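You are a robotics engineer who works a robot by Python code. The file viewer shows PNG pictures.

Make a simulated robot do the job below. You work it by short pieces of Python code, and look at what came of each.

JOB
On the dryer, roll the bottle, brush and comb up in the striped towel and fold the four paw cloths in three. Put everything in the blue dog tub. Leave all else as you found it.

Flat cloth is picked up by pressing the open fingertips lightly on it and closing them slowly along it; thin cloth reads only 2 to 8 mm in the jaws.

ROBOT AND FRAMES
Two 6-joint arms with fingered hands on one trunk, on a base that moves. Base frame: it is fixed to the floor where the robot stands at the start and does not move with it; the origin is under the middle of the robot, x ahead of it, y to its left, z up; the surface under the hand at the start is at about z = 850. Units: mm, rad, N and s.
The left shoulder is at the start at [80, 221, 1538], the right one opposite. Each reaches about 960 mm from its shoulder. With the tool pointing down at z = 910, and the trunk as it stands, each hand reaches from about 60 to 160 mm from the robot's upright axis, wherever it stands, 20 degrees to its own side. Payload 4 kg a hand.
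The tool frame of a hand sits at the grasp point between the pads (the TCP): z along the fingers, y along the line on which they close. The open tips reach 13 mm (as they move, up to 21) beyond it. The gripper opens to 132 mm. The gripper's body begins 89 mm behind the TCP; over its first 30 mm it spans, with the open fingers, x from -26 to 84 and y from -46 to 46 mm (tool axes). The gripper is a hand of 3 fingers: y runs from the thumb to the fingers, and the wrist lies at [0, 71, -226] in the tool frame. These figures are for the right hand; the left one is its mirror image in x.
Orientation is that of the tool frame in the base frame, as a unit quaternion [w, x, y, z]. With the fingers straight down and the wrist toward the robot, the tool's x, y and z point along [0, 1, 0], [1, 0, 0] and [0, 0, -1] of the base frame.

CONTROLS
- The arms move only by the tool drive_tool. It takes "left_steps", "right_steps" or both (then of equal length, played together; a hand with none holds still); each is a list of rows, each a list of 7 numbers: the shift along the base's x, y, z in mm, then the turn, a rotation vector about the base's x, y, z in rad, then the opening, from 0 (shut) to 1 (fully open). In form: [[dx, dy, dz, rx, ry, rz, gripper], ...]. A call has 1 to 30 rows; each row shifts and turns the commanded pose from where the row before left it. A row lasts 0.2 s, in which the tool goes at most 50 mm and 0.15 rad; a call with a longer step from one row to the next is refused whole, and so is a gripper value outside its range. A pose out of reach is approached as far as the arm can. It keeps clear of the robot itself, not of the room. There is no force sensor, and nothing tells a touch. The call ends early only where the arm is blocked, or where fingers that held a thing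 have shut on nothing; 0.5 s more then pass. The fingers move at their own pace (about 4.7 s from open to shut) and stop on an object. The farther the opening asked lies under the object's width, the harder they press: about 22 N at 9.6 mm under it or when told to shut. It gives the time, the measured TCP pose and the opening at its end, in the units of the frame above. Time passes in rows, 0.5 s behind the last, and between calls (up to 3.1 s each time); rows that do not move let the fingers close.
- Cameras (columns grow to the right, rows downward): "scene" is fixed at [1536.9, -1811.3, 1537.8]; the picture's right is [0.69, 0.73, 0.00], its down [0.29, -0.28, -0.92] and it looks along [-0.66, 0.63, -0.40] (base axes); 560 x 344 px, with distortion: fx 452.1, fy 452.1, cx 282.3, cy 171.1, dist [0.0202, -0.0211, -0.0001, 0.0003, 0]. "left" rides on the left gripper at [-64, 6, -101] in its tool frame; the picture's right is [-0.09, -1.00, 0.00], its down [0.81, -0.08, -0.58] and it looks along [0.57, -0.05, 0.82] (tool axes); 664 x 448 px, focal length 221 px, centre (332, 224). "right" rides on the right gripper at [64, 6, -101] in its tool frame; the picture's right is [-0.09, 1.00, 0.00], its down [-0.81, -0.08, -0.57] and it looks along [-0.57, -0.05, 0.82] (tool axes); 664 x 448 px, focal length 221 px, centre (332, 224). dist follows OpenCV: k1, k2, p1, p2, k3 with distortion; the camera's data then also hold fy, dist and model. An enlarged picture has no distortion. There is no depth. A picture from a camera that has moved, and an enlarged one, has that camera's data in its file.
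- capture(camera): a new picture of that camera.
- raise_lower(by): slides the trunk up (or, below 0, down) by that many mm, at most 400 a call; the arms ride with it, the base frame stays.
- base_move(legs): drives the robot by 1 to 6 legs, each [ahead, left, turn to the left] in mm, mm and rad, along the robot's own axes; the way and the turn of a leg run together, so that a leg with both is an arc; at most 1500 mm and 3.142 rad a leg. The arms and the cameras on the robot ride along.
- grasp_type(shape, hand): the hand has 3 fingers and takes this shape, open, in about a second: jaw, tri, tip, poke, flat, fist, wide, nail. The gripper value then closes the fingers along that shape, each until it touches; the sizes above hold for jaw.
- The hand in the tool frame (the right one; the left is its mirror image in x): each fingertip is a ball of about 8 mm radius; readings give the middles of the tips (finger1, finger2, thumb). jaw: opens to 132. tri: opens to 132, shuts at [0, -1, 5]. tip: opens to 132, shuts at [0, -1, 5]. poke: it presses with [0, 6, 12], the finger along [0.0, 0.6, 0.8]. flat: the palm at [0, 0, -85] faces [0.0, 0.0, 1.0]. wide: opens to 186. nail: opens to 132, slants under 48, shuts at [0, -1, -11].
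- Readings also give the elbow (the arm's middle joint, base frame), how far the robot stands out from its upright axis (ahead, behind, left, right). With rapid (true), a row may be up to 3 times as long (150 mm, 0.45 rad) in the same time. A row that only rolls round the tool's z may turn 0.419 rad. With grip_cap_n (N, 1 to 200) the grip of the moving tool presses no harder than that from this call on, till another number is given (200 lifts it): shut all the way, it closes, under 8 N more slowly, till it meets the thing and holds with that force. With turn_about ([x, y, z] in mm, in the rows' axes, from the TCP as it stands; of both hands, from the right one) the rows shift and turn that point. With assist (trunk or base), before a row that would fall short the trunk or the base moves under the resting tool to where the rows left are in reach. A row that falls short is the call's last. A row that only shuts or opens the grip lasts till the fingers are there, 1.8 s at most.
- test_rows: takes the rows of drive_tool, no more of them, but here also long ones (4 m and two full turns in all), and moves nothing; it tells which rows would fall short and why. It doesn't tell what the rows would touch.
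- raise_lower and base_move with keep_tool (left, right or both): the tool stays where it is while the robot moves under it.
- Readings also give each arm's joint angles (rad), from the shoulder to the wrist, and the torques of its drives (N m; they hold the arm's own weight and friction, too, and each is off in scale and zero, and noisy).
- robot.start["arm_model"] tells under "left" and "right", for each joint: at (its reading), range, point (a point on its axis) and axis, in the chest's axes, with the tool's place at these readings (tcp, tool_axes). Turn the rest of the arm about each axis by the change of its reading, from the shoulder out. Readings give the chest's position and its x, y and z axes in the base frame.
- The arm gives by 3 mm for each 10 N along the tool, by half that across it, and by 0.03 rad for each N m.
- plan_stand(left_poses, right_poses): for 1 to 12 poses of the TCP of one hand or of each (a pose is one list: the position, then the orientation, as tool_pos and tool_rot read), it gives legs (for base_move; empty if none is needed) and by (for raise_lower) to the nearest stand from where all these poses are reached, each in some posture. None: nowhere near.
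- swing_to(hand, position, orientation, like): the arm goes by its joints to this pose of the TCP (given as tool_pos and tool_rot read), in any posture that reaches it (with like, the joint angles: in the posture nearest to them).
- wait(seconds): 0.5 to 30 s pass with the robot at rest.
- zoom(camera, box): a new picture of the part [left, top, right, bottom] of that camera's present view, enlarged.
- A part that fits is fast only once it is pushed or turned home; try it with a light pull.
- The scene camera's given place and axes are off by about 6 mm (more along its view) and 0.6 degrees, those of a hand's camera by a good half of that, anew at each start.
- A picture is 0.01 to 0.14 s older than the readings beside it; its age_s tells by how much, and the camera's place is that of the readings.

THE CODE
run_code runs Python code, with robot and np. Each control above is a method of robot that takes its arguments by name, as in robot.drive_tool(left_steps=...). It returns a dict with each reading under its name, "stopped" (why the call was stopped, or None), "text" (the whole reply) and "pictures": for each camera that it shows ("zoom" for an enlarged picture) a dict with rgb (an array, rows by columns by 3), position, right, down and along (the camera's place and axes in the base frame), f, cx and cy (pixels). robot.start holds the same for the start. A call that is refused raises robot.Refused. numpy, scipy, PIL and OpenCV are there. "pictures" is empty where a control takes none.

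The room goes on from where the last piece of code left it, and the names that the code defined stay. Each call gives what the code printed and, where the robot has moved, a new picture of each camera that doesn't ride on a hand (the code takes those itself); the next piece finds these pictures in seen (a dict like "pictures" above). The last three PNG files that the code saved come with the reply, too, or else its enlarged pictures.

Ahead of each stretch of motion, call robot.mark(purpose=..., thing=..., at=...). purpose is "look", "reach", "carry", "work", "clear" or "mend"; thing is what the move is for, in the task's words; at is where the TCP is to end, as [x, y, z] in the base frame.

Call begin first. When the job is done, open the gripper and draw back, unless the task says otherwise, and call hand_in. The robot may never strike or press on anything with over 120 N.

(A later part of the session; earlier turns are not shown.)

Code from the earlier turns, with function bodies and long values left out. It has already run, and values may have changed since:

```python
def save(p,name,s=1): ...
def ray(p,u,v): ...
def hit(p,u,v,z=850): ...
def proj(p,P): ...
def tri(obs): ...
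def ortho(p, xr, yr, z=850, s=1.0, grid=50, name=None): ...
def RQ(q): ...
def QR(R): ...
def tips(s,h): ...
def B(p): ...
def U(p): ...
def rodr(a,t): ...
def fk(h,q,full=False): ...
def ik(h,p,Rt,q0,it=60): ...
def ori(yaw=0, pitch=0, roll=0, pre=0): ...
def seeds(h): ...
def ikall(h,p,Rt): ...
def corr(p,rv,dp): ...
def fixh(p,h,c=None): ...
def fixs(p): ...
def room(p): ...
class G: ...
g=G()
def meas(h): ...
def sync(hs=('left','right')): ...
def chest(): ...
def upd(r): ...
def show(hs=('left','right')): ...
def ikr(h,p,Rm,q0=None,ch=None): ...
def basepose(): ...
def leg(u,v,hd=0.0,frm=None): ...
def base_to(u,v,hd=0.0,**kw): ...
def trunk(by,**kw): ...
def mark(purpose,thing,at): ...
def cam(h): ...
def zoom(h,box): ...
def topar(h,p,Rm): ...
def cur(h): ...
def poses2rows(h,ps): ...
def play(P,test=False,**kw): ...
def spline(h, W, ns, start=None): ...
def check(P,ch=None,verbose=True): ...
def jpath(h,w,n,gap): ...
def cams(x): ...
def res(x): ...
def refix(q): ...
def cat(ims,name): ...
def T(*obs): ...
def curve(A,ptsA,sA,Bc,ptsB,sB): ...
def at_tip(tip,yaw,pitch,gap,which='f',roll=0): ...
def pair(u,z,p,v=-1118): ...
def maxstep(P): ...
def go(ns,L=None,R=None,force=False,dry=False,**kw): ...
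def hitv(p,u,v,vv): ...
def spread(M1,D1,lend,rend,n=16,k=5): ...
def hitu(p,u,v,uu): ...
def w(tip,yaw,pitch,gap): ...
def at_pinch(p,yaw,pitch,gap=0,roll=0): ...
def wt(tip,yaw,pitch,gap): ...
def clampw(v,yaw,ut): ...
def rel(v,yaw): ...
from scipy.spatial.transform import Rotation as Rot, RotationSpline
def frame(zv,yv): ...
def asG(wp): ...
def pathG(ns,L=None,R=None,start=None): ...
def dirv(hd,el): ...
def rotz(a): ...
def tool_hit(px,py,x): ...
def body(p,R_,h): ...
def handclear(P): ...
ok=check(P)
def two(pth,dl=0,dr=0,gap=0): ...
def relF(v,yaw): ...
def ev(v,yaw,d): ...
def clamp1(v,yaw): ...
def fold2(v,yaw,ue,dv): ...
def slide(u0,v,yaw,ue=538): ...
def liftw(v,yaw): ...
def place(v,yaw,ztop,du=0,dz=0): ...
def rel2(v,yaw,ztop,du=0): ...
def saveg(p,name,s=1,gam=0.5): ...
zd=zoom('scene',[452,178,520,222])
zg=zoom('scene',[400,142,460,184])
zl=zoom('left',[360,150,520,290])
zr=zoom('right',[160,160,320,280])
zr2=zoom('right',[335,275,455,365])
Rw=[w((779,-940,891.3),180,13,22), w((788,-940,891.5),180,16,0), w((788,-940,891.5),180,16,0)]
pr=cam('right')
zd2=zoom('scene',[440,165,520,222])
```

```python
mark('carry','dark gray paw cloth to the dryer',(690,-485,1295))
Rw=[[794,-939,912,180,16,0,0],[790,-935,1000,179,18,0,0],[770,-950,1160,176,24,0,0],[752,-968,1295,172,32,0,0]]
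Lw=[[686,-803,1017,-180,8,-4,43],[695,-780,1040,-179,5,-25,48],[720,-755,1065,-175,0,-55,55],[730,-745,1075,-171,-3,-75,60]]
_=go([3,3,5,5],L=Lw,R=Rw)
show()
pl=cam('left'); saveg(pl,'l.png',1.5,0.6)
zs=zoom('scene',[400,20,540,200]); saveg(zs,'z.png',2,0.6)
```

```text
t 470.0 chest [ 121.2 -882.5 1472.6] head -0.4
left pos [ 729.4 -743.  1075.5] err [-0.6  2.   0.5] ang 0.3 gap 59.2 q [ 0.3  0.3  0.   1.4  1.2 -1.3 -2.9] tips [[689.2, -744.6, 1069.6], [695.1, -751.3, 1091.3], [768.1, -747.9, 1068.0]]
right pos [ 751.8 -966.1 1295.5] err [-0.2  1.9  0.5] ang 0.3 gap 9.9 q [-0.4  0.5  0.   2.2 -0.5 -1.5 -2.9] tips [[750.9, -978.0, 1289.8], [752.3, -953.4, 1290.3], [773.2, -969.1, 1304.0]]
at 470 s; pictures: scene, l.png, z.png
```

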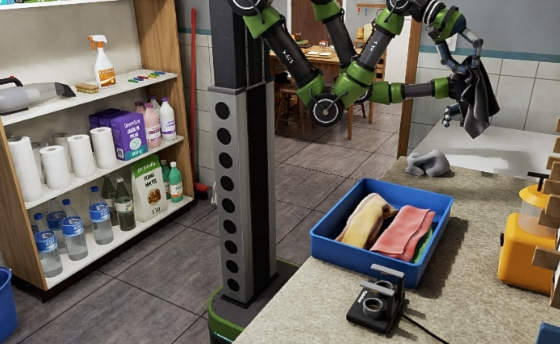

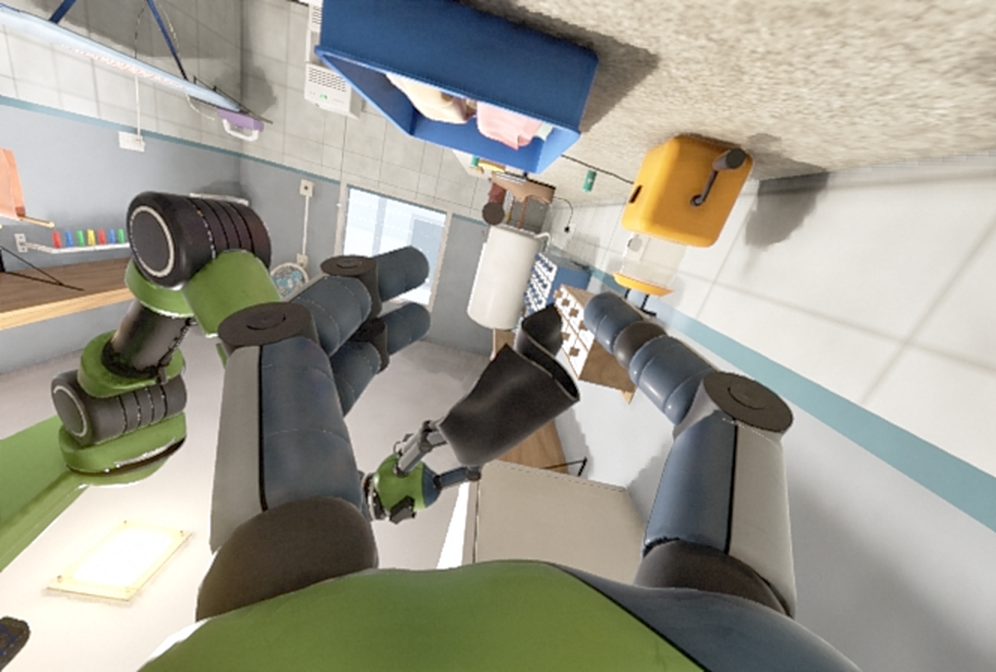

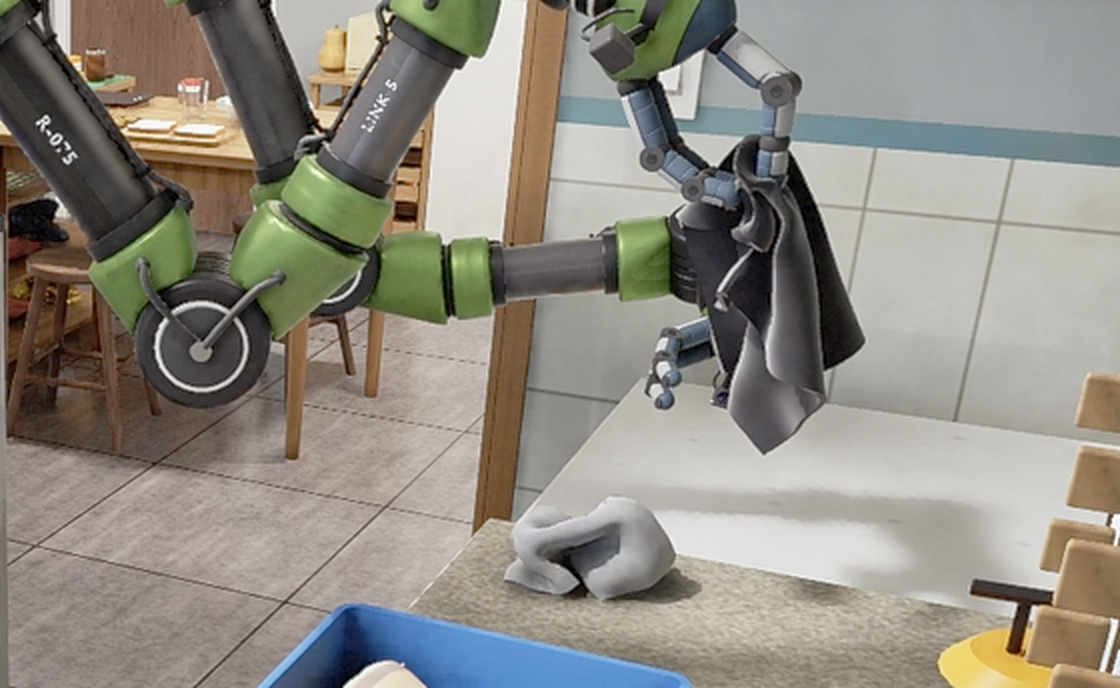

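```python
base_to(52,-402,0.0)
upd(robot.wait(seconds=1.5))
show()
zl=zoom('left',[270,180,410,330]); saveg(zl,'z1.png',2,0.5)
zs=zoom('scene',[440,30,520,110]); saveg(zs,'z.png',2,0.5)
pr=cam('right'); saveg(pr,'r.png',1.5,0.5)
```

```text
t 474.7 chest [  56.9 -394.9 1472.6] head -0.2
left pos [ 664.6 -253.3 1075.1] err [ 0.5 -2.2  0.1] ang 0.0 gap 59.2 q [ 0.3  0.3  0.   1.4  1.2 -1.3 -2.9] tips [[624.5, -255.0, 1069.3], [630.4, -261.7, 1090.9], [703.3, -258.0, 1067.5]]
right pos [ 687.6 -475.9 1295.7] err [ 0.5 -2.5 -0.3] ang 0.3 gap 9.9 q [-0.4  0.5  0.   2.2 -0.5 -1.5 -2.9] tips [[686.7, -487.8, 1290.0], [688.1, -463.2, 1290.5], [709.0, -478.8, 1304.2]]
at 475 s; pictures: scene, z1.png, z.png, r.png
```

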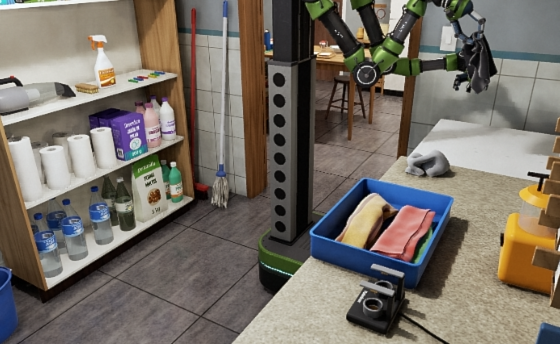

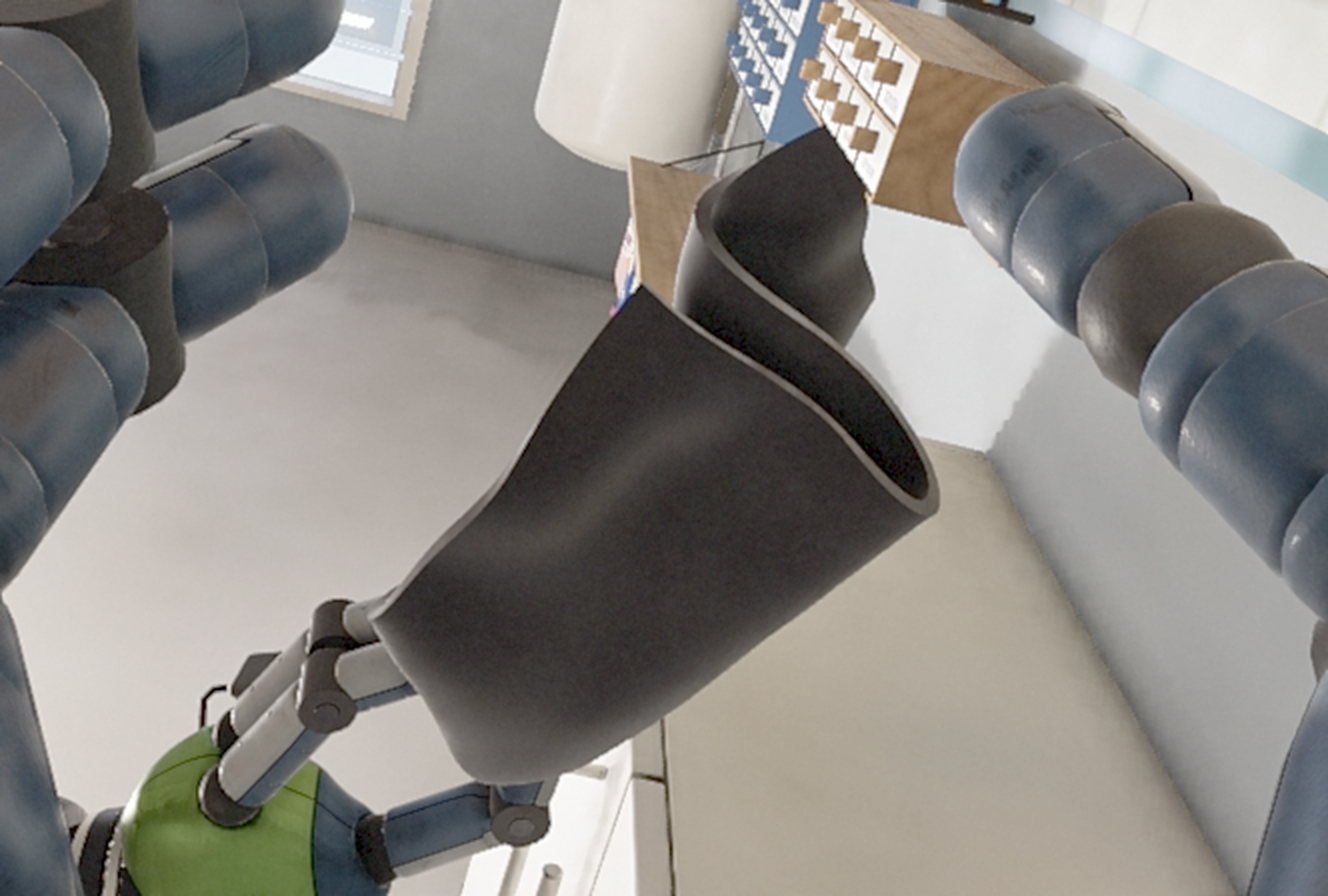

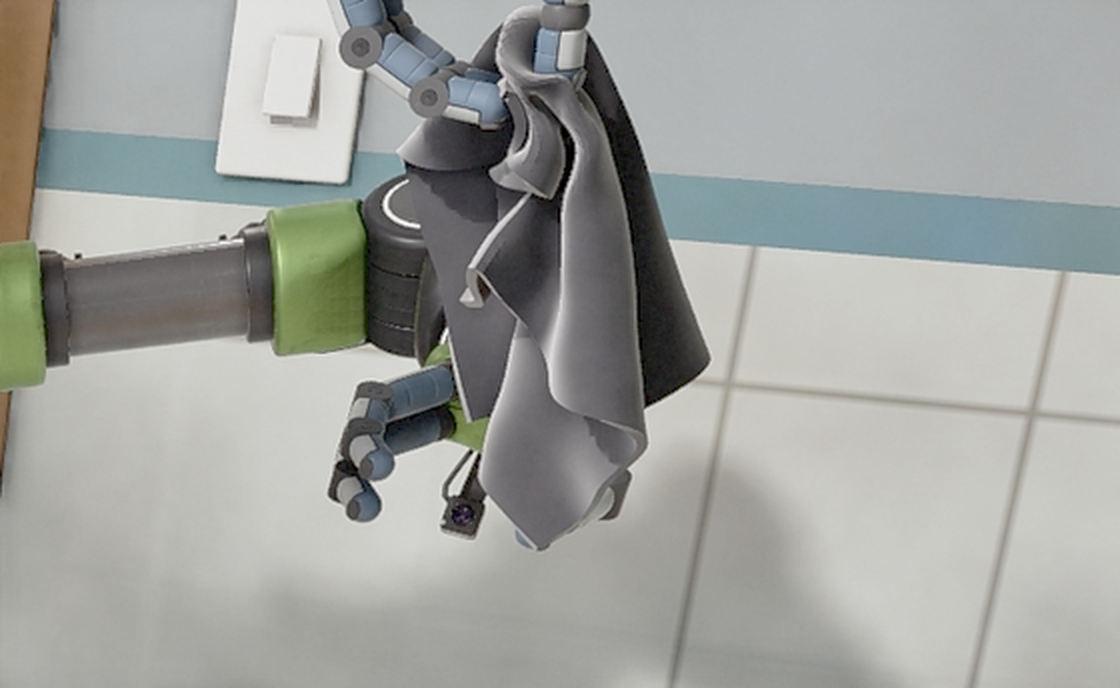

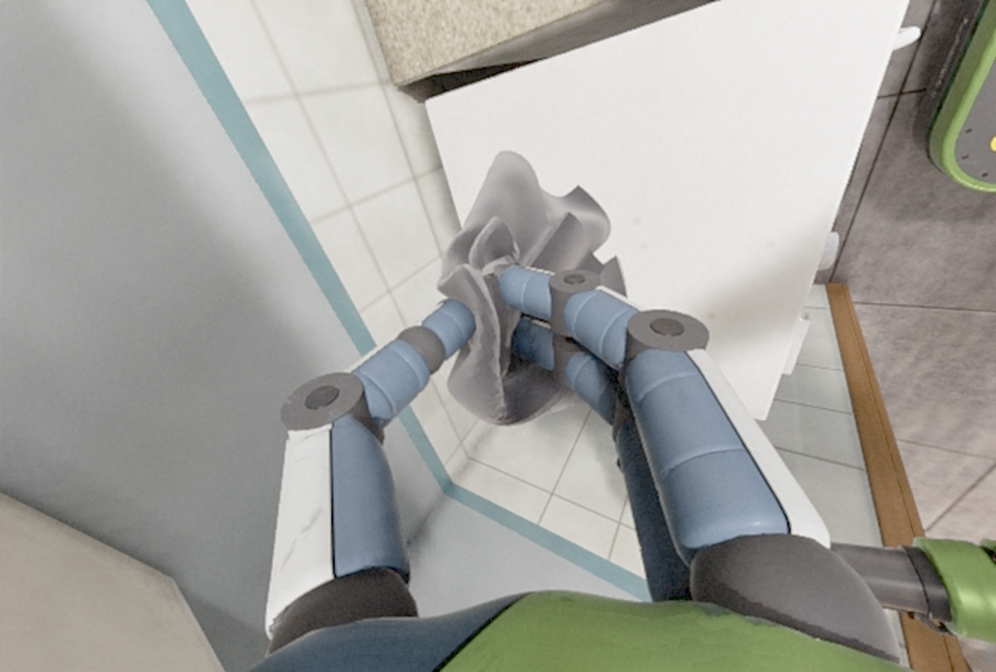

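```python
print('B',np.round(T((zl,641,286,2),(zs,469,420,2)),1))
print('fold',np.round(T((zl,937,510,2),(zs,709,362,2)),1))
print('D',np.round(T((zl,824,127,2),(zs,538,548,2)),1))
print('bend2',np.round(T((zl,697,210,2),(zs,484,470,2)),1))
print('top',np.round(T((zl,376,622,2),(zs,398,152,2)),1))
_=curve(zl,[(600,335),(560,390),(520,450)],2,zs,[(469,420),(450,350),(428,250),(405,172)],2)
print(np.round(T((pr,618,257,1.5),(zs,469,420,2)),1))
```

```text
B [ 690.9 -438.2 1154.9    0.4]
fold [ 776.3 -419.9 1185.8    1.6]
D [ 731.  -476.4 1113.2    0.7]
bend2 [ 705.8 -481.6 1144.9    0.5]
top [ 646.2 -428.8 1260.9    0.8]
(600, 335) [[685.7, -453.0, 1176.4]]
(560, 390) [[677.5, -432.4, 1184.8]]
(520, 450) [[670.0, -407.3, 1190.3]]
[ 690.8 -433.6 1154.     0.2]
at 475 s; pictures: none, as the robot has not moved
```

```python
Bd=np.array([691,-436,1154.5]); eb=np.array([0.93,0.17,0.33]); eu=np.array([-0.39,0.06,0.92])
Pd=Bd+19*eb+20*eu
pR,RR=g.cmd['right'][0].copy(),g.cmd['right'][1].copy()
piv=np.array([698,-477,1297.])
for phi in (-60,-80,-100):
  for shv in ((0,-10,0),):
    Rz=rotz(phi); shv=np.array(shv)
    Rw=[(piv+rotz(phi*k)@(pR-piv)+shv*k,rotz(phi*k)@RR,0) for k in (0.5,1)]
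    P=pathG([5,5],R=Rw); print('phi',phi,end=' '); check(P)
    Pq=piv+Rz@(Pd-piv)+shv
    for el in (-10,0,10):
      for tw in (0,15):
        hd=10+phi; zv=dirv(hd,el); Rl=frame(zv,dirv(hd-90,0))@rotz(tw)
        P=pathG([8,3],L=[(Pq-70*zv,Rl,40),(Pq-5*zv,Rl,36)])
        print('   el',el,'tw',tw,np.round(Pq),np.round(Rl[:,1],2),end=' '); check(P)
```

```text
phi -60 right rows 10 step 1.4 rot 0.105 dq 0.14 qend [-0.56, 0.81, 0.0, 1.53, -1.42, -1.88, -2.22]  []
   el -10 tw 0 [ 739. -467. 1179.] [-0.8 -0.6  0. ] left rows 11 step 34.9 rot 0.092 dq 0.30 qend [-0.38, 0.2, 0.0, 1.8, -0.39, -0.6, -1.33]  []
   el -10 tw 15 [ 739. -467. 1179.] [-0.8 -0.6 -0.2] left rows 11 step 34.9 rot 0.098 dq 0.39 qend [-0.37, 0.18, 0.0, 1.77, -0.48, -0.39, -1.44]  []
   el 0 tw 0 [ 739. -467. 1179.] [-0.8 -0.6  0. ] left rows 11 step 31.3 rot 0.098 dq 0.50 qend [-0.38, 0.16, 0.0, 1.73, -0.59, -0.38, -1.01]  []
   el 0 tw 15 [ 739. -467. 1179.] [-0.7 -0.6 -0.3] left rows 11 step 31.3 rot 0.106 dq 0.99 qend [-0.37, 0.15, 0.0, 1.68, -1.09, -0.2, -0.72]  []
   el 10 tw 0 [ 739. -467. 1179.] [-0.8 -0.6 -0. ] left rows 11 step 28.2 rot 0.109 dq 1.52 qend [-0.38, 0.15, 0.0, 1.62, -1.28, -0.22, -0.21]  []
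   el 10 tw 15 [ 739. -467. 1179.] [-0.7 -0.7 -0.2] left rows 11 step 28.2 rot 0.118 dq 0.88 qend [-0.25, 0.19, 0.0, 1.39, 2.86, -0.1, -3.0] BAD [(6, 60, np.float64(0.64)), (7, 112, np.float64(1.54)), (8, 109, np.float64(1.55)), (9, 110, np.float64(1.55)), (10, 113, np.float64(1.55))]
phi -80 right rows 10 step 2.1 rot 0.140 dq 0.18 qend [-0.53, 0.96, 0.0, 1.2, -1.54, -2.01, -2.01] BAD [(8, 3, np.float64(0.01)), (9, 24, np.float64(0.11))]
   el -10 tw 0 [ 743. -482. 1179.] [-0.9 -0.3  0. ] left rows 11 step 34.5 rot 0.051 dq 0.10 qend [-0.25, 0.31, 0.0, 1.65, 0.5, -0.58, -2.15]  []
   el -10 tw 15 [ 743. -482. 1179.] [-0.9 -0.3 -0.2] left rows 11 step 34.5 rot 0.066 dq 0.11 qend [-0.24, 0.3, 0.0, 1.61, 0.82, -0.43, -2.65]  []
   el 0 tw 0 [ 743. -482. 1179.] [-0.9 -0.3  0. ] left rows 11 step 30.8 rot 0.061 dq 0.12 qend [-0.24, 0.28, 0.0, 1.57, 0.81, -0.39, -2.34]  []
   el 0 tw 15 [ 743. -482. 1179.] [-0.9 -0.3 -0.3] left rows 11 step 30.8 rot 0.076 dq 0.12 qend [-0.24, 0.28, 0.0, 1.52, 1.41, -0.3, -3.0] BAD [(7, 8, np.float64(0.09)), (8, 8, np.float64(0.09)), (9, 9, np.float64(0.1)), (10, 11, np.float64(0.12))]
   el 10 tw 0 [ 743. -482. 1179.] [-0.9 -0.3 -0. ] left rows 11 step 27.7 rot 0.076 dq 0.12 qend [-0.25, 0.27, 0.0, 1.46, 1.48, -0.27, -2.9]  []
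   el 10 tw 15 [ 743. -482. 1179.] [-0.9 -0.4 -0.2] left rows 11 step 27.7 rot 0.090 dq 0.31 qend [-0.19, 0.32, 0.0, 1.3, 2.26, -0.4, -3.0] BAD [(4, 3, np.float64(0.03)), (5, 14, np.float64(0.15)), (6, 32, np.float64(0.36)), (7, 61, np.float64(0.67)), (8, 65, np.float64(0.72)), (9, 71, np.float64(0.78)), (10, 79, np.float64(0.87))]
phi -100 right rows 14 step 2.0 rot 0.125 dq 0.20 qend [-0.49, 1.19, 0.0, 0.73, -1.48, -2.01, -1.69] BAD [(10, 21, np.float64(0.09)), (11, 41, np.float64(0.18)), (12, 61, np.float64(0.28)), (13, 82, np.float64(0.37))]
   el -10 tw 0 [ 742. -498. 1179.] [-1. -0.  0.] left rows 11 step 38.4 rot 0.024 dq 0.05 qend [-0.17, 0.48, 0.0, 1.38, 1.07, -0.8, -2.7]  []
   el -10 tw 15 [ 742. -498. 1179.] [-1.   0.  -0.2] left rows 11 step 38.4 rot 0.055 dq 0.05 qend [-0.17, 0.48, 0.0, 1.32, 1.36, -0.75, -3.0] BAD [(6, 3, np.float64(0.03)), (7, 10, np.float64(0.11)), (8, 10, np.float64(0.11)), (9, 10, np.float64(0.11)), (10, 12, np.float64(0.14))]
   el 0 tw 0 [ 742. -498. 1179.] [-1. -0.  0.] left rows 11 step 35.1 rot 0.039 dq 0.06 qend [-0.17, 0.47, 0.0, 1.28, 1.36, -0.72, -2.87]  []
   el 0 tw 15 [ 742. -498. 1179.] [-1.  -0.  -0.3] left rows 11 step 35.1 rot 0.063 dq 0.11 qend [-0.16, 0.48, 0.0, 1.21, 1.69, -0.72, -3.0] BAD [(5, 9, np.float64(0.1)), (6, 17, np.float64(0.19)), (7, 29, np.float64(0.31)), (8, 29, np.float64(0.32)), (9, 31, np.float64(0.34)), (10, 32, np.float64(0.35))]
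   el 10 tw 0 [ 742. -498. 1179.] [-1. -0. -0.] left rows 11 step 32.5 rot 0.059 dq 0.10 qend [-0.17, 0.47, 0.0, 1.17, 1.7, -0.69, -3.0] BAD [(7, 9, np.float64(0.09)), (8, 8, np.float64(0.08)), (9, 7, np.float64(0.08)), (10, 8, np.float64(0.09))]
   el 10 tw 15 [ 742. -498. 1179.] [-1.  -0.  -0.2] left rows 11 step 32.5 rot 0.077 dq 0.15 qend [-0.16, 0.52, 0.0, 1.01, 2.05, -0.77, -3.0] BAD [(3, 6, np.float64(0.07)), (4, 14, np.float64(0.16)), (5, 24, np.float64(0.27)), (6, 37, np.float64(0.4)), (7, 51, np.float64(0.56)), (8, 52, np.float64(0.57)), (9, 53, np.float64(0.58)), (10, 56, np.float64(0.61))]
at 475 s; pictures: none, as the robot has not moved
```

```python
for phi,shv in ((-80,(-30,20,-60)),(-85,(-40,30,-70))):
    Rz=rotz(phi); shv=np.array(shv)
    Rw=[(piv+rotz(phi*k)@(pR-piv)+shv*k,rotz(phi*k)@RR,0) for k in (0.15,0.5,0.85,1)]
    Pq=piv+Rz@(Pd-piv)+shv
    for el,tw in ((0,0),(8,-6),(12,-8)):
        hd=10+phi; zv=dirv(hd,el); Rl=frame(zv,dirv(hd-90,0))@rotz(tw)
        P=pathG([3,4,4,3,3],L=[None,None,None,(Pq-110*zv,Rl,44),(Pq-5*zv,Rl,36)],R=Rw)
        print('phi',phi,'el',el,'tw',tw,np.round(Pq)); check(P); print(handclear(P).min())
```

```text
phi -80 el 0 tw 0 [ 713. -452. 1119.]
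left rows 18 step 38.7 rot 0.122 dq 0.22 qend [-0.19, 0.16, 0.0, 1.55, 1.18, -0.36, -2.73]  []
right rows 18 step 6.7 rot 0.122 dq 0.14 qend [-0.6, 0.86, 0.0, 1.23, -1.52, -2.01, -1.91] BAD [(11, 10, np.float64(0.04)), (12, 18, np.float64(0.08)), (13, 27, np.float64(0.12)), (14, 36, np.float64(0.16)), (15, 36, np.float64(0.16)), (16, 36, np.float64(0.16)), (17, 36, np.float64(0.16))]
70.0
phi -80 el 8 tw -6 [ 713. -452. 1119.]
left rows 19 step 39.7 rot 0.113 dq 0.18 qend [-0.19, 0.17, 0.0, 1.47, 1.5, -0.33, -2.88]  []
right rows 19 step 6.7 rot 0.122 dq 0.14 qend [-0.6, 0.86, 0.0, 1.23, -1.52, -2.01, -1.91] BAD [(11, 8, np.float64(0.04)), (12, 15, np.float64(0.07)), (13, 22, np.float64(0.1)), (14, 29, np.float64(0.13)), (15, 36, np.float64(0.16)), (16, 36, np.float64(0.16)), (17, 36, np.float64(0.16)), (18, 36, np.float64(0.16))]
85.0
phi -80 el 12 tw -8 [ 713. -452. 1119.]
left rows 19 step 39.6 rot 0.123 dq 0.18 qend [-0.19, 0.17, 0.0, 1.42, 1.71, -0.33, -3.0] BAD [(15, 3, np.float64(0.03))]
right rows 19 step 6.7 rot 0.122 dq 0.14 qend [-0.6, 0.86, 0.0, 1.23, -1.52, -2.01, -1.91] BAD [(11, 8, np.float64(0.04)), (12, 15, np.float64(0.07)), (13, 22, np.float64(0.1)), (14, 29, np.float64(0.13)), (15, 36, np.float64(0.16)), (16, 36, np.float64(0.16)), (17, 36, np.float64(0.16)), (18, 36, np.float64(0.16))]
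92.0
phi -85 el 0 tw 0 [ 704. -446. 1109.]
left rows 18 step 39.2 rot 0.106 dq 0.17 qend [-0.15, 0.18, 0.0, 1.5, 1.36, -0.47, -2.9]  []
right rows 18 step 8.2 rot 0.130 dq 0.15 qend [-0.61, 0.89, 0.0, 1.14, -1.52, -2.01, -1.84] BAD [(10, 16, np.float64(0.07)), (11, 26, np.float64(0.12)), (12, 36, np.float64(0.16)), (13, 45, np.float64(0.21)), (14, 55, np.float64(0.25)), (15, 55, np.float64(0.25)), (16, 55, np.float64(0.25)), (17, 55, np.float64(0.25))]
70.0
phi -85 el 8 tw -6 [ 704. -446. 1109.]
left rows 18 step 39.0 rot 0.127 dq 0.17 qend [-0.15, 0.18, 0.0, 1.42, 1.59, -0.46, -2.98]  []
right rows 18 step 8.2 rot 0.130 dq 0.15 qend [-0.61, 0.89, 0.0, 1.14, -1.52, -2.01, -1.84] BAD [(10, 16, np.float64(0.07)), (11, 26, np.float64(0.12)), (12, 36, np.float64(0.16)), (13, 45, np.float64(0.21)), (14, 55, np.float64(0.25)), (15, 55, np.float64(0.25)), (16, 55, np.float64(0.25)), (17, 55, np.float64(0.25))]
85.0
phi -85 el 12 tw -8 [ 704. -446. 1109.]
left rows 19 step 40.2 rot 0.112 dq 0.16 qend [-0.15, 0.19, 0.0, 1.38, 1.74, -0.47, -3.0] BAD [(15, 6, np.float64(0.06)), (16, 6, np.float64(0.06)), (17, 5, np.float64(0.06)), (18, 5, np.float64(0.06))]
right rows 19 step 8.2 rot 0.130 dq 0.15 qend [-0.61, 0.89, 0.0, 1.14, -1.52, -2.01, -1.84] BAD [(10, 16, np.float64(0.07)), (11, 24, np.float64(0.11)), (12, 32, np.float64(0.14)), (13, 39, np.float64(0.18)), (14, 47, np.float64(0.21)), (15, 55, np.float64(0.25)), (16, 55, np.float64(0.25)), (17, 55, np.float64(0.25))]
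92.0
at 475 s; pictures: none, as the robot has not moved
```

```python
phi=-82; shv=np.array([-15,0,-30.])
Rend=frame(rotz(-48)@RR[:,2],rotz(phi)@RR[:,1])
print('dev from rigid',np.degrees((Rot.from_matrix(Rend)*Rot.from_matrix(rotz(phi)@RR).inv()).magnitude()), np.round((Rot.from_matrix(Rend)*Rot.from_matrix(rotz(phi)@RR).inv()).as_rotvec(),2))
off=RR.T@(pR-piv)
sl=Rot.from_matrix([RR,Rend])
from scipy.spatial.transform import Slerp
SL=Slerp([0,1],sl)
Rw=[(piv+shv*k+SL(k).as_matrix()@off,SL(k).as_matrix(),0) for k in (0.1,0.5,0.9,1)]
Pq=piv+rotz(phi)@(Pd-piv)+shv
hd=10+phi; zv=dirv(hd,5); Rl=frame(zv,dirv(hd-90,0))@rotz(-5)
l0=g.cmd['left']; pre=Pq-120*zv
SLl=Slerp([0,1],Rot.from_matrix([l0[1],Rl]))
Lw=[(l0[0]+(pre-l0[0])*k,SLl(k).as_matrix(),60-14*k) for k in (0.1,0.5,0.9,1)]
P=pathG([3,5,5,3],L=Lw,R=Rw); print(check(P), handclear(P).min(), np.round(Pq), np.round(pre))
```

```text
dev from rigid 17.840478695108672 [ 0.1 -0.2  0.2]
left rows 16 step 11.7 rot 0.040 dq 0.06 qend [0.02, 0.11, 0.0, 1.64, 1.33, -0.6, -2.73]  []
right rows 16 step 2.8 rot 0.102 dq 0.12 qend [-0.58, 0.75, 0.0, 1.57, -1.45, -2.01, -1.9]  []
True 124.0 [ 728. -474. 1149.] [ 691. -360. 1139.]
at 475 s; pictures: none, as the robot has not moved
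```

```python
Rend=frame(rotz(-42)@RR[:,2],rotz(phi)@RR[:,1])
SL=Slerp([0,1],Rot.from_matrix([RR,Rend]))
Rw=[(piv+shv*k+SL(k).as_matrix()@off,SL(k).as_matrix(),0) for k in (0.1,0.5,0.9,1)]
P=pathG([3,5,5,3],L=Lw,R=Rw)
mark('reach','dark gray paw cloth, free corner',tuple(Pq))
if check(P): play(P)
upd(robot.wait(seconds=1.5))
show()
zl=zoom('left',[230,110,450,330]); saveg(zl,'z1.png',1.6,0.5)
zs=zoom('scene',[435,35,515,115]); saveg(zs,'z.png',2,0.5)
pr=cam('right'); saveg(pr,'r.png',1.5,0.5)
```

```text
left rows 16 step 11.7 rot 0.040 dq 0.06 qend [0.02, 0.11, 0.0, 1.64, 1.33, -0.6, -2.73]  []
right rows 16 step 2.8 rot 0.100 dq 0.11 qend [-0.57, 0.73, 0.0, 1.63, -1.41, -2.0, -1.89]  []
t 480.6 chest [  56.8 -394.8 1472.6] head -0.2
left pos [ 691.5 -360.5 1138.5] err [ 0.1 -0.7 -0.2] ang 0.1 gap 46.6 q [ 0.   0.1  0.   1.7  1.3 -0.6 -2.7] tips [[663.7, -376.6, 1129.1], [663.8, -373.9, 1153.1], [723.9, -354.2, 1135.7]]
right pos [ 682.2 -466.8 1267.4] err [-0.5 -1.2 -0.4] ang 0.4 gap 9.5 q [-0.6  0.7  0.   1.6 -1.4 -2.  -1.9] tips [[672.5, -468.9, 1258.6], [695.1, -462.3, 1266.0], [685.2, -487.6, 1272.7]]
at 481 s; pictures: scene, z1.png, z.png, r.png
```

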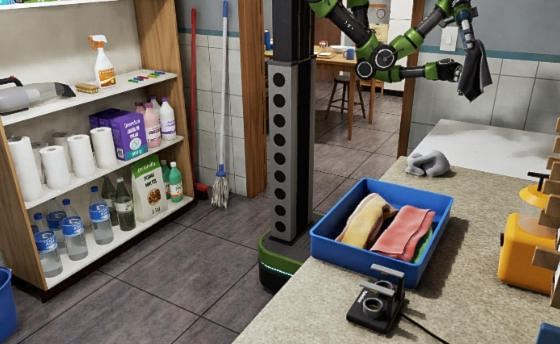

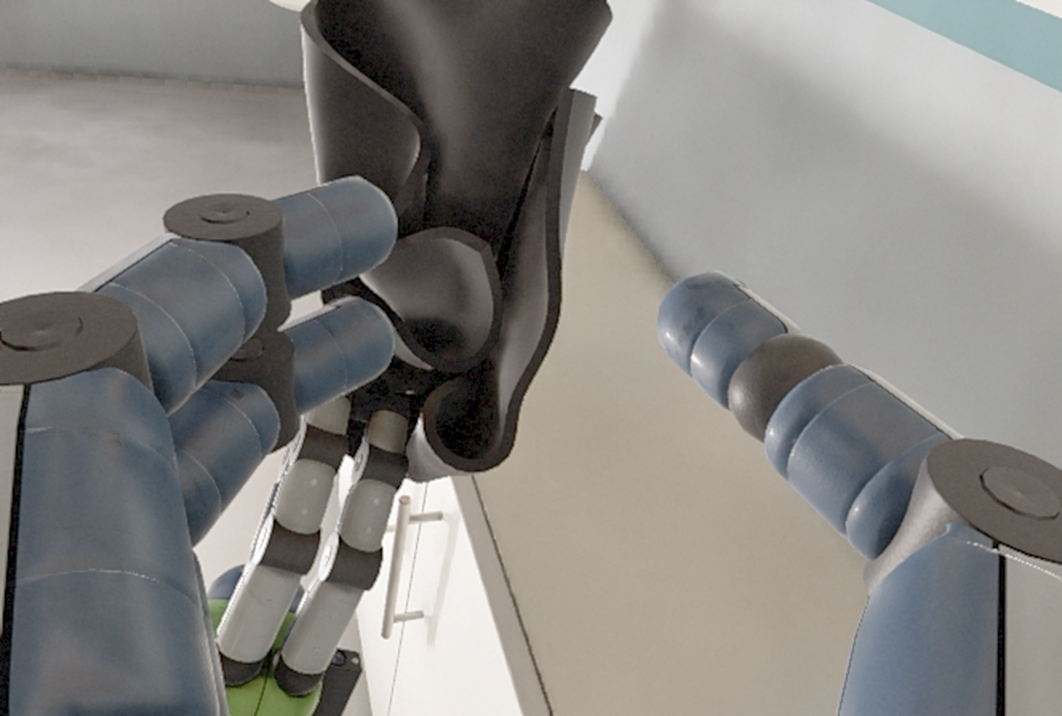

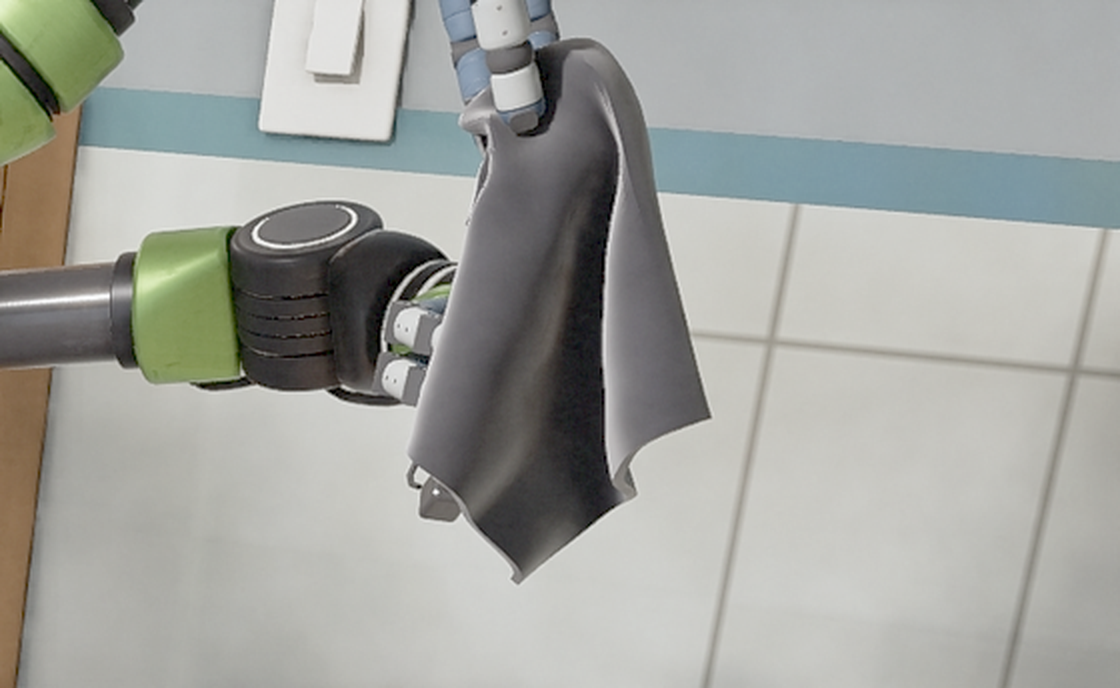

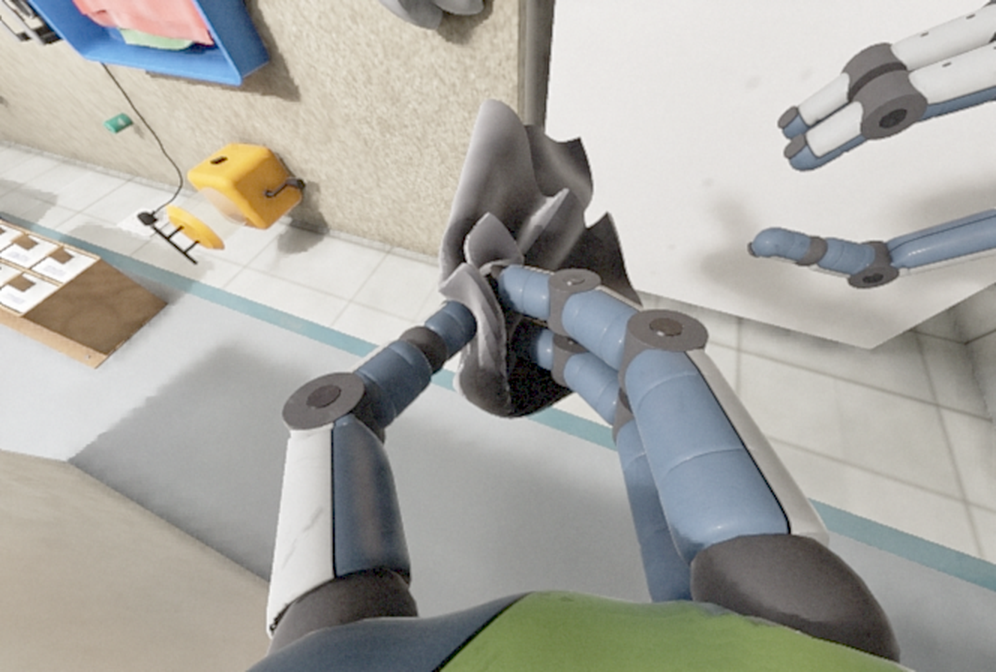

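```python
Bn=T((zl,566,89,1.6),(pr,609,213,1.5)); print('B',np.round(Bn,1))
print('fold',np.round(T((zl,601,116,1.6),(zs,711,417,2)),1))
_=curve(zl,[(560,150),(555,210),(553,280)],1.6,pr,[(609,213),(620,250),(630,285),(640,303)],1.5)
zl2=zoom('left',[290,40,420,190]); saveg(zl2,'z1.png',1.6,0.45)
zr2=zoom('right',[340,80,450,220]); saveg(zr2,'z2.png',1.6,0.45)
```

```text
B [ 730.3 -448.5 1131.     1.6]
fold [ 778.5 -518.6 1164.4    0.6]
(560, 150) [[728.9, -443.5, 1144.8]]
(555, 210) [[728.8, -437.2, 1159.8]]
(553, 280) [[729.8, -429.2, 1178.1]]
at 481 s; pictures: z1.png, z2.png
```

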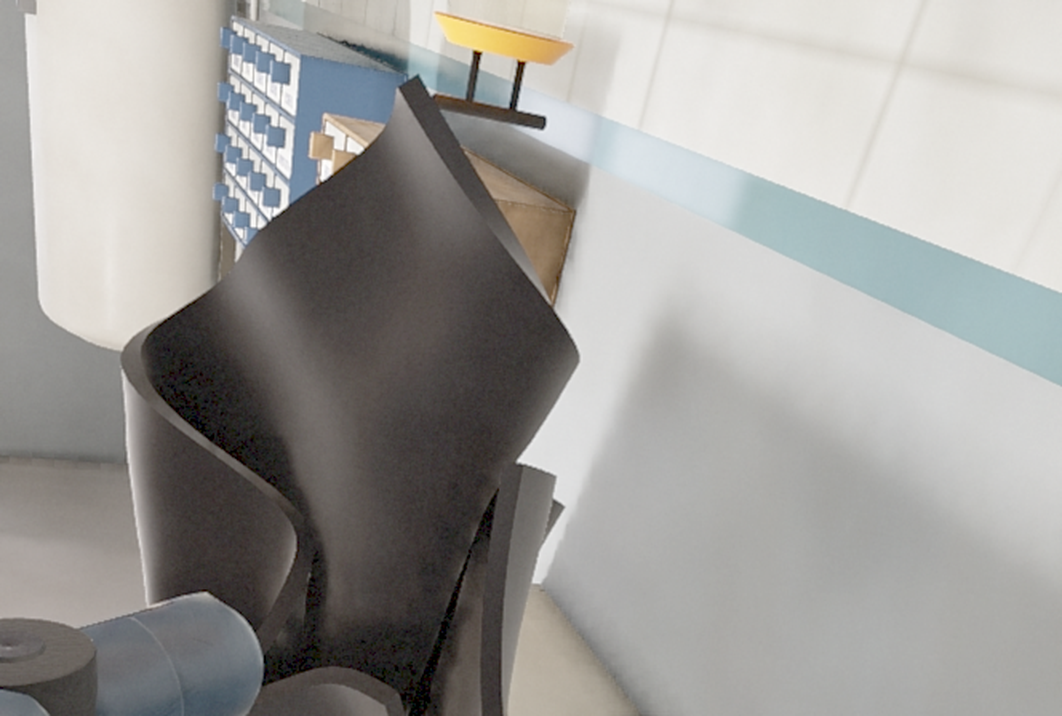

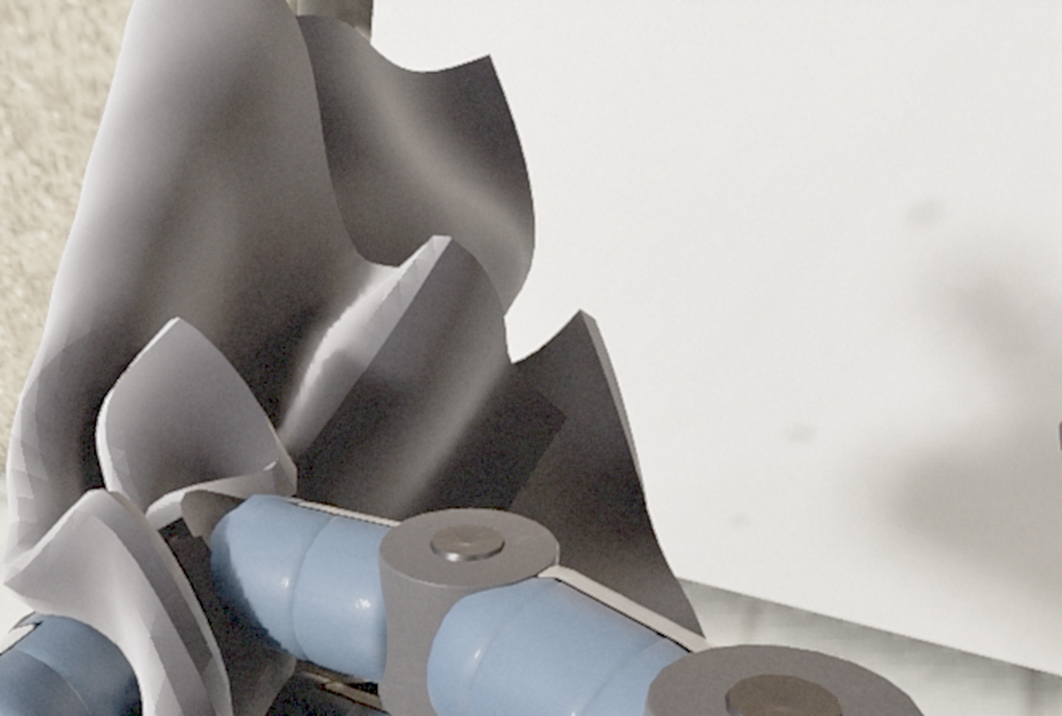

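```python
Bn2=T((zl2,510,463,1.6),(zr2,588,314,1.6)); print(np.round(Bn2,1))
Bm=(Bn[:3]+Bn2[:3])/2
eb=np.array([0.5,-0.79,0.36]); eu=np.array([0,0.38,0.92])
Pq=Bm+20*eb+19*eu; print(np.round(Pq))
zv=dirv(-65,6); Rl=frame(zv,(-0.89,-0.44,0.17))
P=pathG([4,4],L=[(Pq-55*zv,Rl,40),(Pq-5*zv,Rl,36)])
ok=check(P); print(handclear(P).min())
if ok: play(P)
show(['left'])
pl=cam('left'); saveg(pl,'l.png',1.5,0.5)
zr2=zoom('right',[340,80,500,250]); saveg(zr2,'z2.png',1.6,0.45)
```

```text
[ 729.9 -448.5 1130.5    1.4]
[ 740. -457. 1155.]
left rows 8 step 14.3 rot 0.035 dq 0.13 qend [-0.22, 0.21, 0.0, 1.56, 0.79, -0.31, -2.15]  []
Traceback (most recent call last):
  File "code187", line 7, in <module>
    ok=check(P); print(handclear(P).min())
                       ~~~~~~~~~^^^
  File "code143", line 12, in handclear
    for a_,b_ in zip(P['left'],P['right']):
                               ~^^^^^^^^^
KeyError: 'right'
at 481 s; pictures: none, as the robot has not moved
```

```python
play(P)
show(['left'])
pl=cam('left'); saveg(pl,'l.png',1.5,0.5)
zr2=zoom('right',[340,80,500,250]); saveg(zr2,'z2.png',1.6,0.45)
```

```text
t 482.7 chest [  57.1 -395.4 1472.6] head -0.2
left pos [ 737.9 -453.8 1154.7] err [-0.1 -1.2 -0.2] ang 0.2 gap 35.0 q [-0.2  0.2  0.   1.6  0.8 -0.3 -2.1] tips [[715.4, -472.4, 1148.3], [718.1, -467.7, 1171.7], [763.8, -447.1, 1150.8]]
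at 483 s; pictures: scene, l.png, z2.png
```

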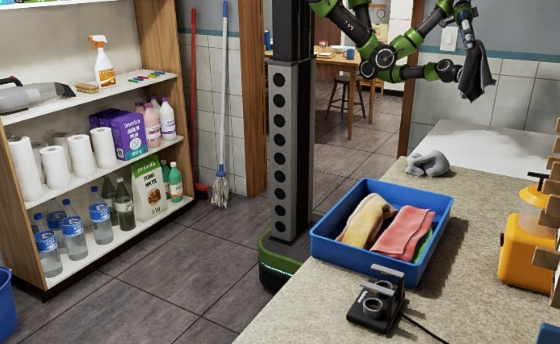

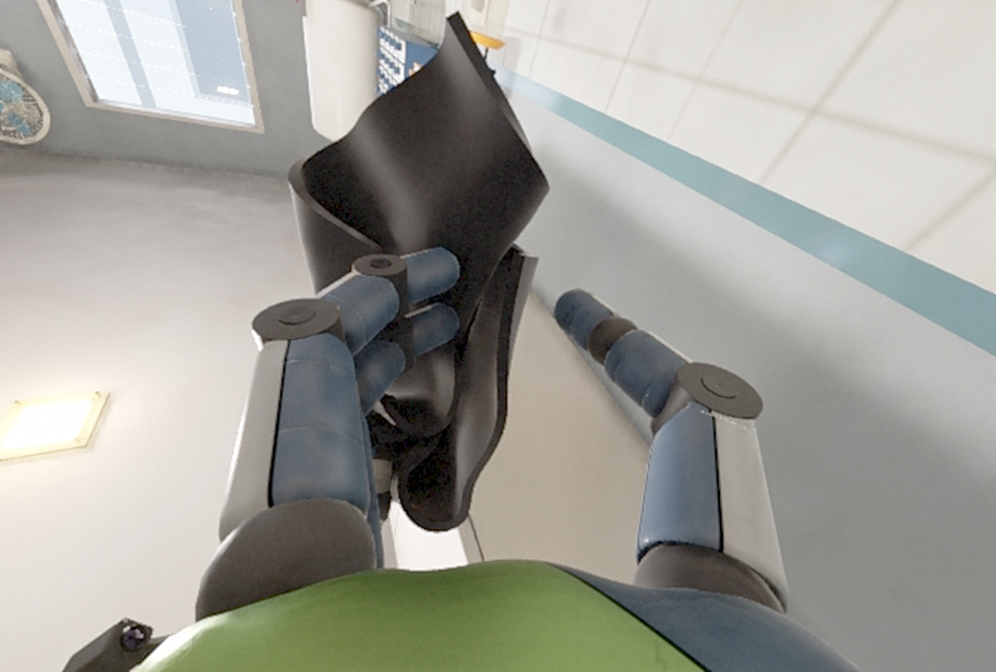

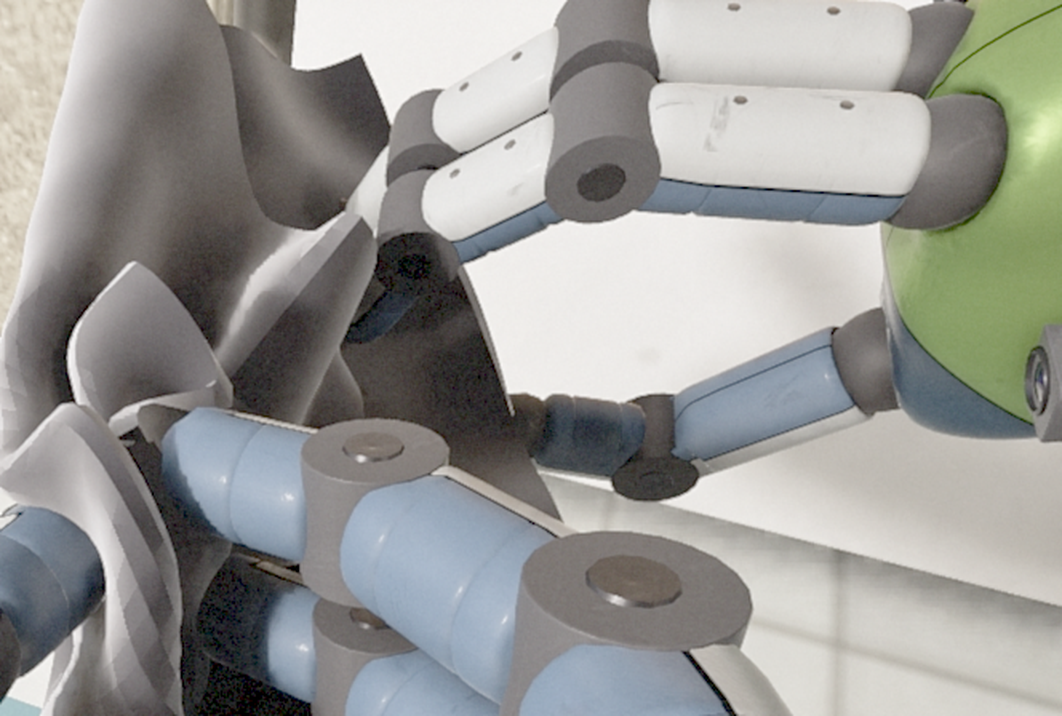

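```python
P=pathG([6,2],L=[(Pq-5*zv,Rl,0),(Pq-5*zv,Rl,0)])
play(P,grip_cap_n=12)
show()
pl=cam('left'); saveg(pl,'l.png',1.5,0.5)
Lw=[[730,-385,1195,-168,30,-42,0],[710,-345,1250,-170,32,-18,0],[695,-325,1295,-172,32,0,0]]
Rw=[[690,-495,1250,125,32,-6,0],[695,-475,1222,160,20,15,0],[700,-425,1205,176,8,45,0]]
P=pathG([5,5,5],L=Lw,R=Rw); check(P); print(handclear(P)); print(np.round([np.linalg.norm(a_[0]-b_[0]) for a_,b_ in zip(P['left'],P['right'])]))
```

```text
t 486.1 chest [  57.  -395.1 1472.6] head -0.2
left pos [ 737.9 -453.6 1154.7] err [-0.1 -1.  -0.2] ang 0.2 gap 9.9 q [-0.2  0.2  0.   1.6  0.8 -0.3 -2.1] tips [[729.8, -462.1, 1145.6], [733.2, -458.5, 1169.4], [745.6, -451.1, 1153.9]]
right pos [ 683.2 -467.2 1267.6] err [ 0.5 -1.7 -0.2] ang 0.4 gap 9.5 q [-0.6  0.7  0.   1.6 -1.4 -2.  -1.9] tips [[673.5, -469.3, 1258.8], [696.1, -462.7, 1266.2], [686.2, -488.1, 1272.9]]
left rows 17 step 15.5 rot 0.131 dq 0.22 qend [-0.39, 0.52, 0.0, 2.13, -0.47, -1.45, -2.84]  []
right rows 17 step 12.9 rot 0.118 dq 0.15 qend [-0.1, 0.44, 0.0, 1.89, 0.39, -1.36, -2.49]  []
[ 83.  76.  70.  65.  61.  49.  36.  43.  49.  55.  62.  69.  86.  92.  96.  99. 101.]
[125. 125. 125. 126. 127. 128. 129. 130. 130. 130. 132. 134. 135. 136. 136. 136. 135.]
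at 486 s; pictures: scene, l.png
```

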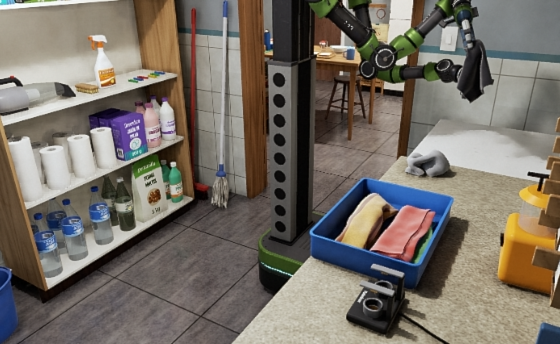

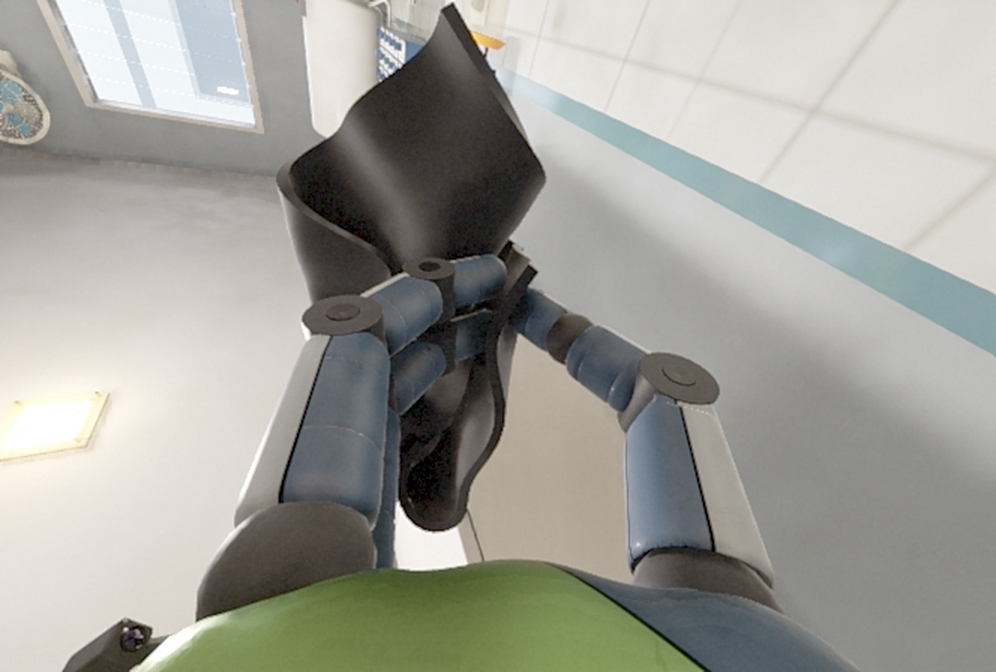

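```python
mark('work','dark gray paw cloth, open it out from a corner',(695,-325,1295))
Lw=[[730,-385,1195,-168,30,-42,0],[710,-345,1250,-170,32,-18,0],[695,-325,1295,-172,32,0,0]]
Rw=[[690,-498,1250,125,32,-6,0],[695,-475,1222,160,20,12,0],[700,-420,1200,176,10,32,0]]
P=pathG([5,5,5],L=Lw,R=Rw)
if check(P): play(P)
show()
zs=zoom('scene',[440,20,530,130]); saveg(zs,'z1.png',1.4,0.6)
mark('clear','dark gray paw cloth, first hold',(675,-560,1090))
Rw=[[700,-424,1200,176,10,34,44],[695,-490,1215,175,6,45,56],[685,-560,1160,173,0,62,60],[675,-565,1085,171,-3,75,60]]
P=pathG([6,3,4,4],R=Rw)
if check(P): play(P)
upd(robot.wait(seconds=2))
show()
zs=zoom('scene',[440,20,540,140]); saveg(zs,'z.png',2,0.6)
pr=cam('right'); saveg(pr,'r.png',1.5,0.5)
```

```text
left rows 17 step 15.5 rot 0.131 dq 0.22 qend [-0.39, 0.52, 0.0, 2.13, -0.47, -1.45, -2.84]  []
right rows 17 step 14.4 rot 0.117 dq 0.13 qend [-0.19, 0.48, 0.0, 1.91, 0.15, -1.43, -2.55]  []
t 491.0 chest [  57.1 -396.  1472.6] head -0.2
left pos [ 695.4 -325.6 1294.7] err [ 0.4 -0.6 -0.3] ang 0.2 gap 8.6 q [-0.4  0.5  0.   2.1 -0.5 -1.4 -2.8] tips [[689.1, -314.6, 1285.6], [692.2, -338.9, 1289.2], [702.8, -324.9, 1298.1]]
right pos [ 699.9 -421.1 1199.9] err [-0.1 -1.1 -0.1] ang 0.1 gap 8.6 q [-0.2  0.5  0.   1.9  0.2 -1.4 -2.6] tips [[697.0, -426.9, 1188.5], [697.7, -407.7, 1200.7], [719.0, -422.1, 1200.0]]
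right rows 17 step 28.1 rot 0.080 dq 0.12 qend [0.33, 0.36, 0.0, 1.37, 1.2, -1.3, -2.91]  []
t 497.3 chest [  56.9 -397.2 1472.6] head -0.2
left pos [ 695.4 -327.  1294.8] err [ 0.4 -2.  -0.2] ang 0.3 gap 8.6 q [-0.4  0.5  0.   2.1 -0.5 -1.4 -2.8] tips [[689.1, -315.9, 1285.7], [692.1, -340.2, 1288.8], [702.8, -326.3, 1298.3]]
right pos [ 674.7 -566.9 1084.7] err [-0.3 -1.9 -0.3] ang 0.4 gap 58.5 q [ 0.3  0.4  0.   1.4  1.2 -1.3 -2.9] tips [[635.6, -564.7, 1078.6], [639.4, -559.1, 1101.1], [713.4, -561.8, 1077.0]]
at 498 s; pictures: scene, z1.png, z.png, r.png
```

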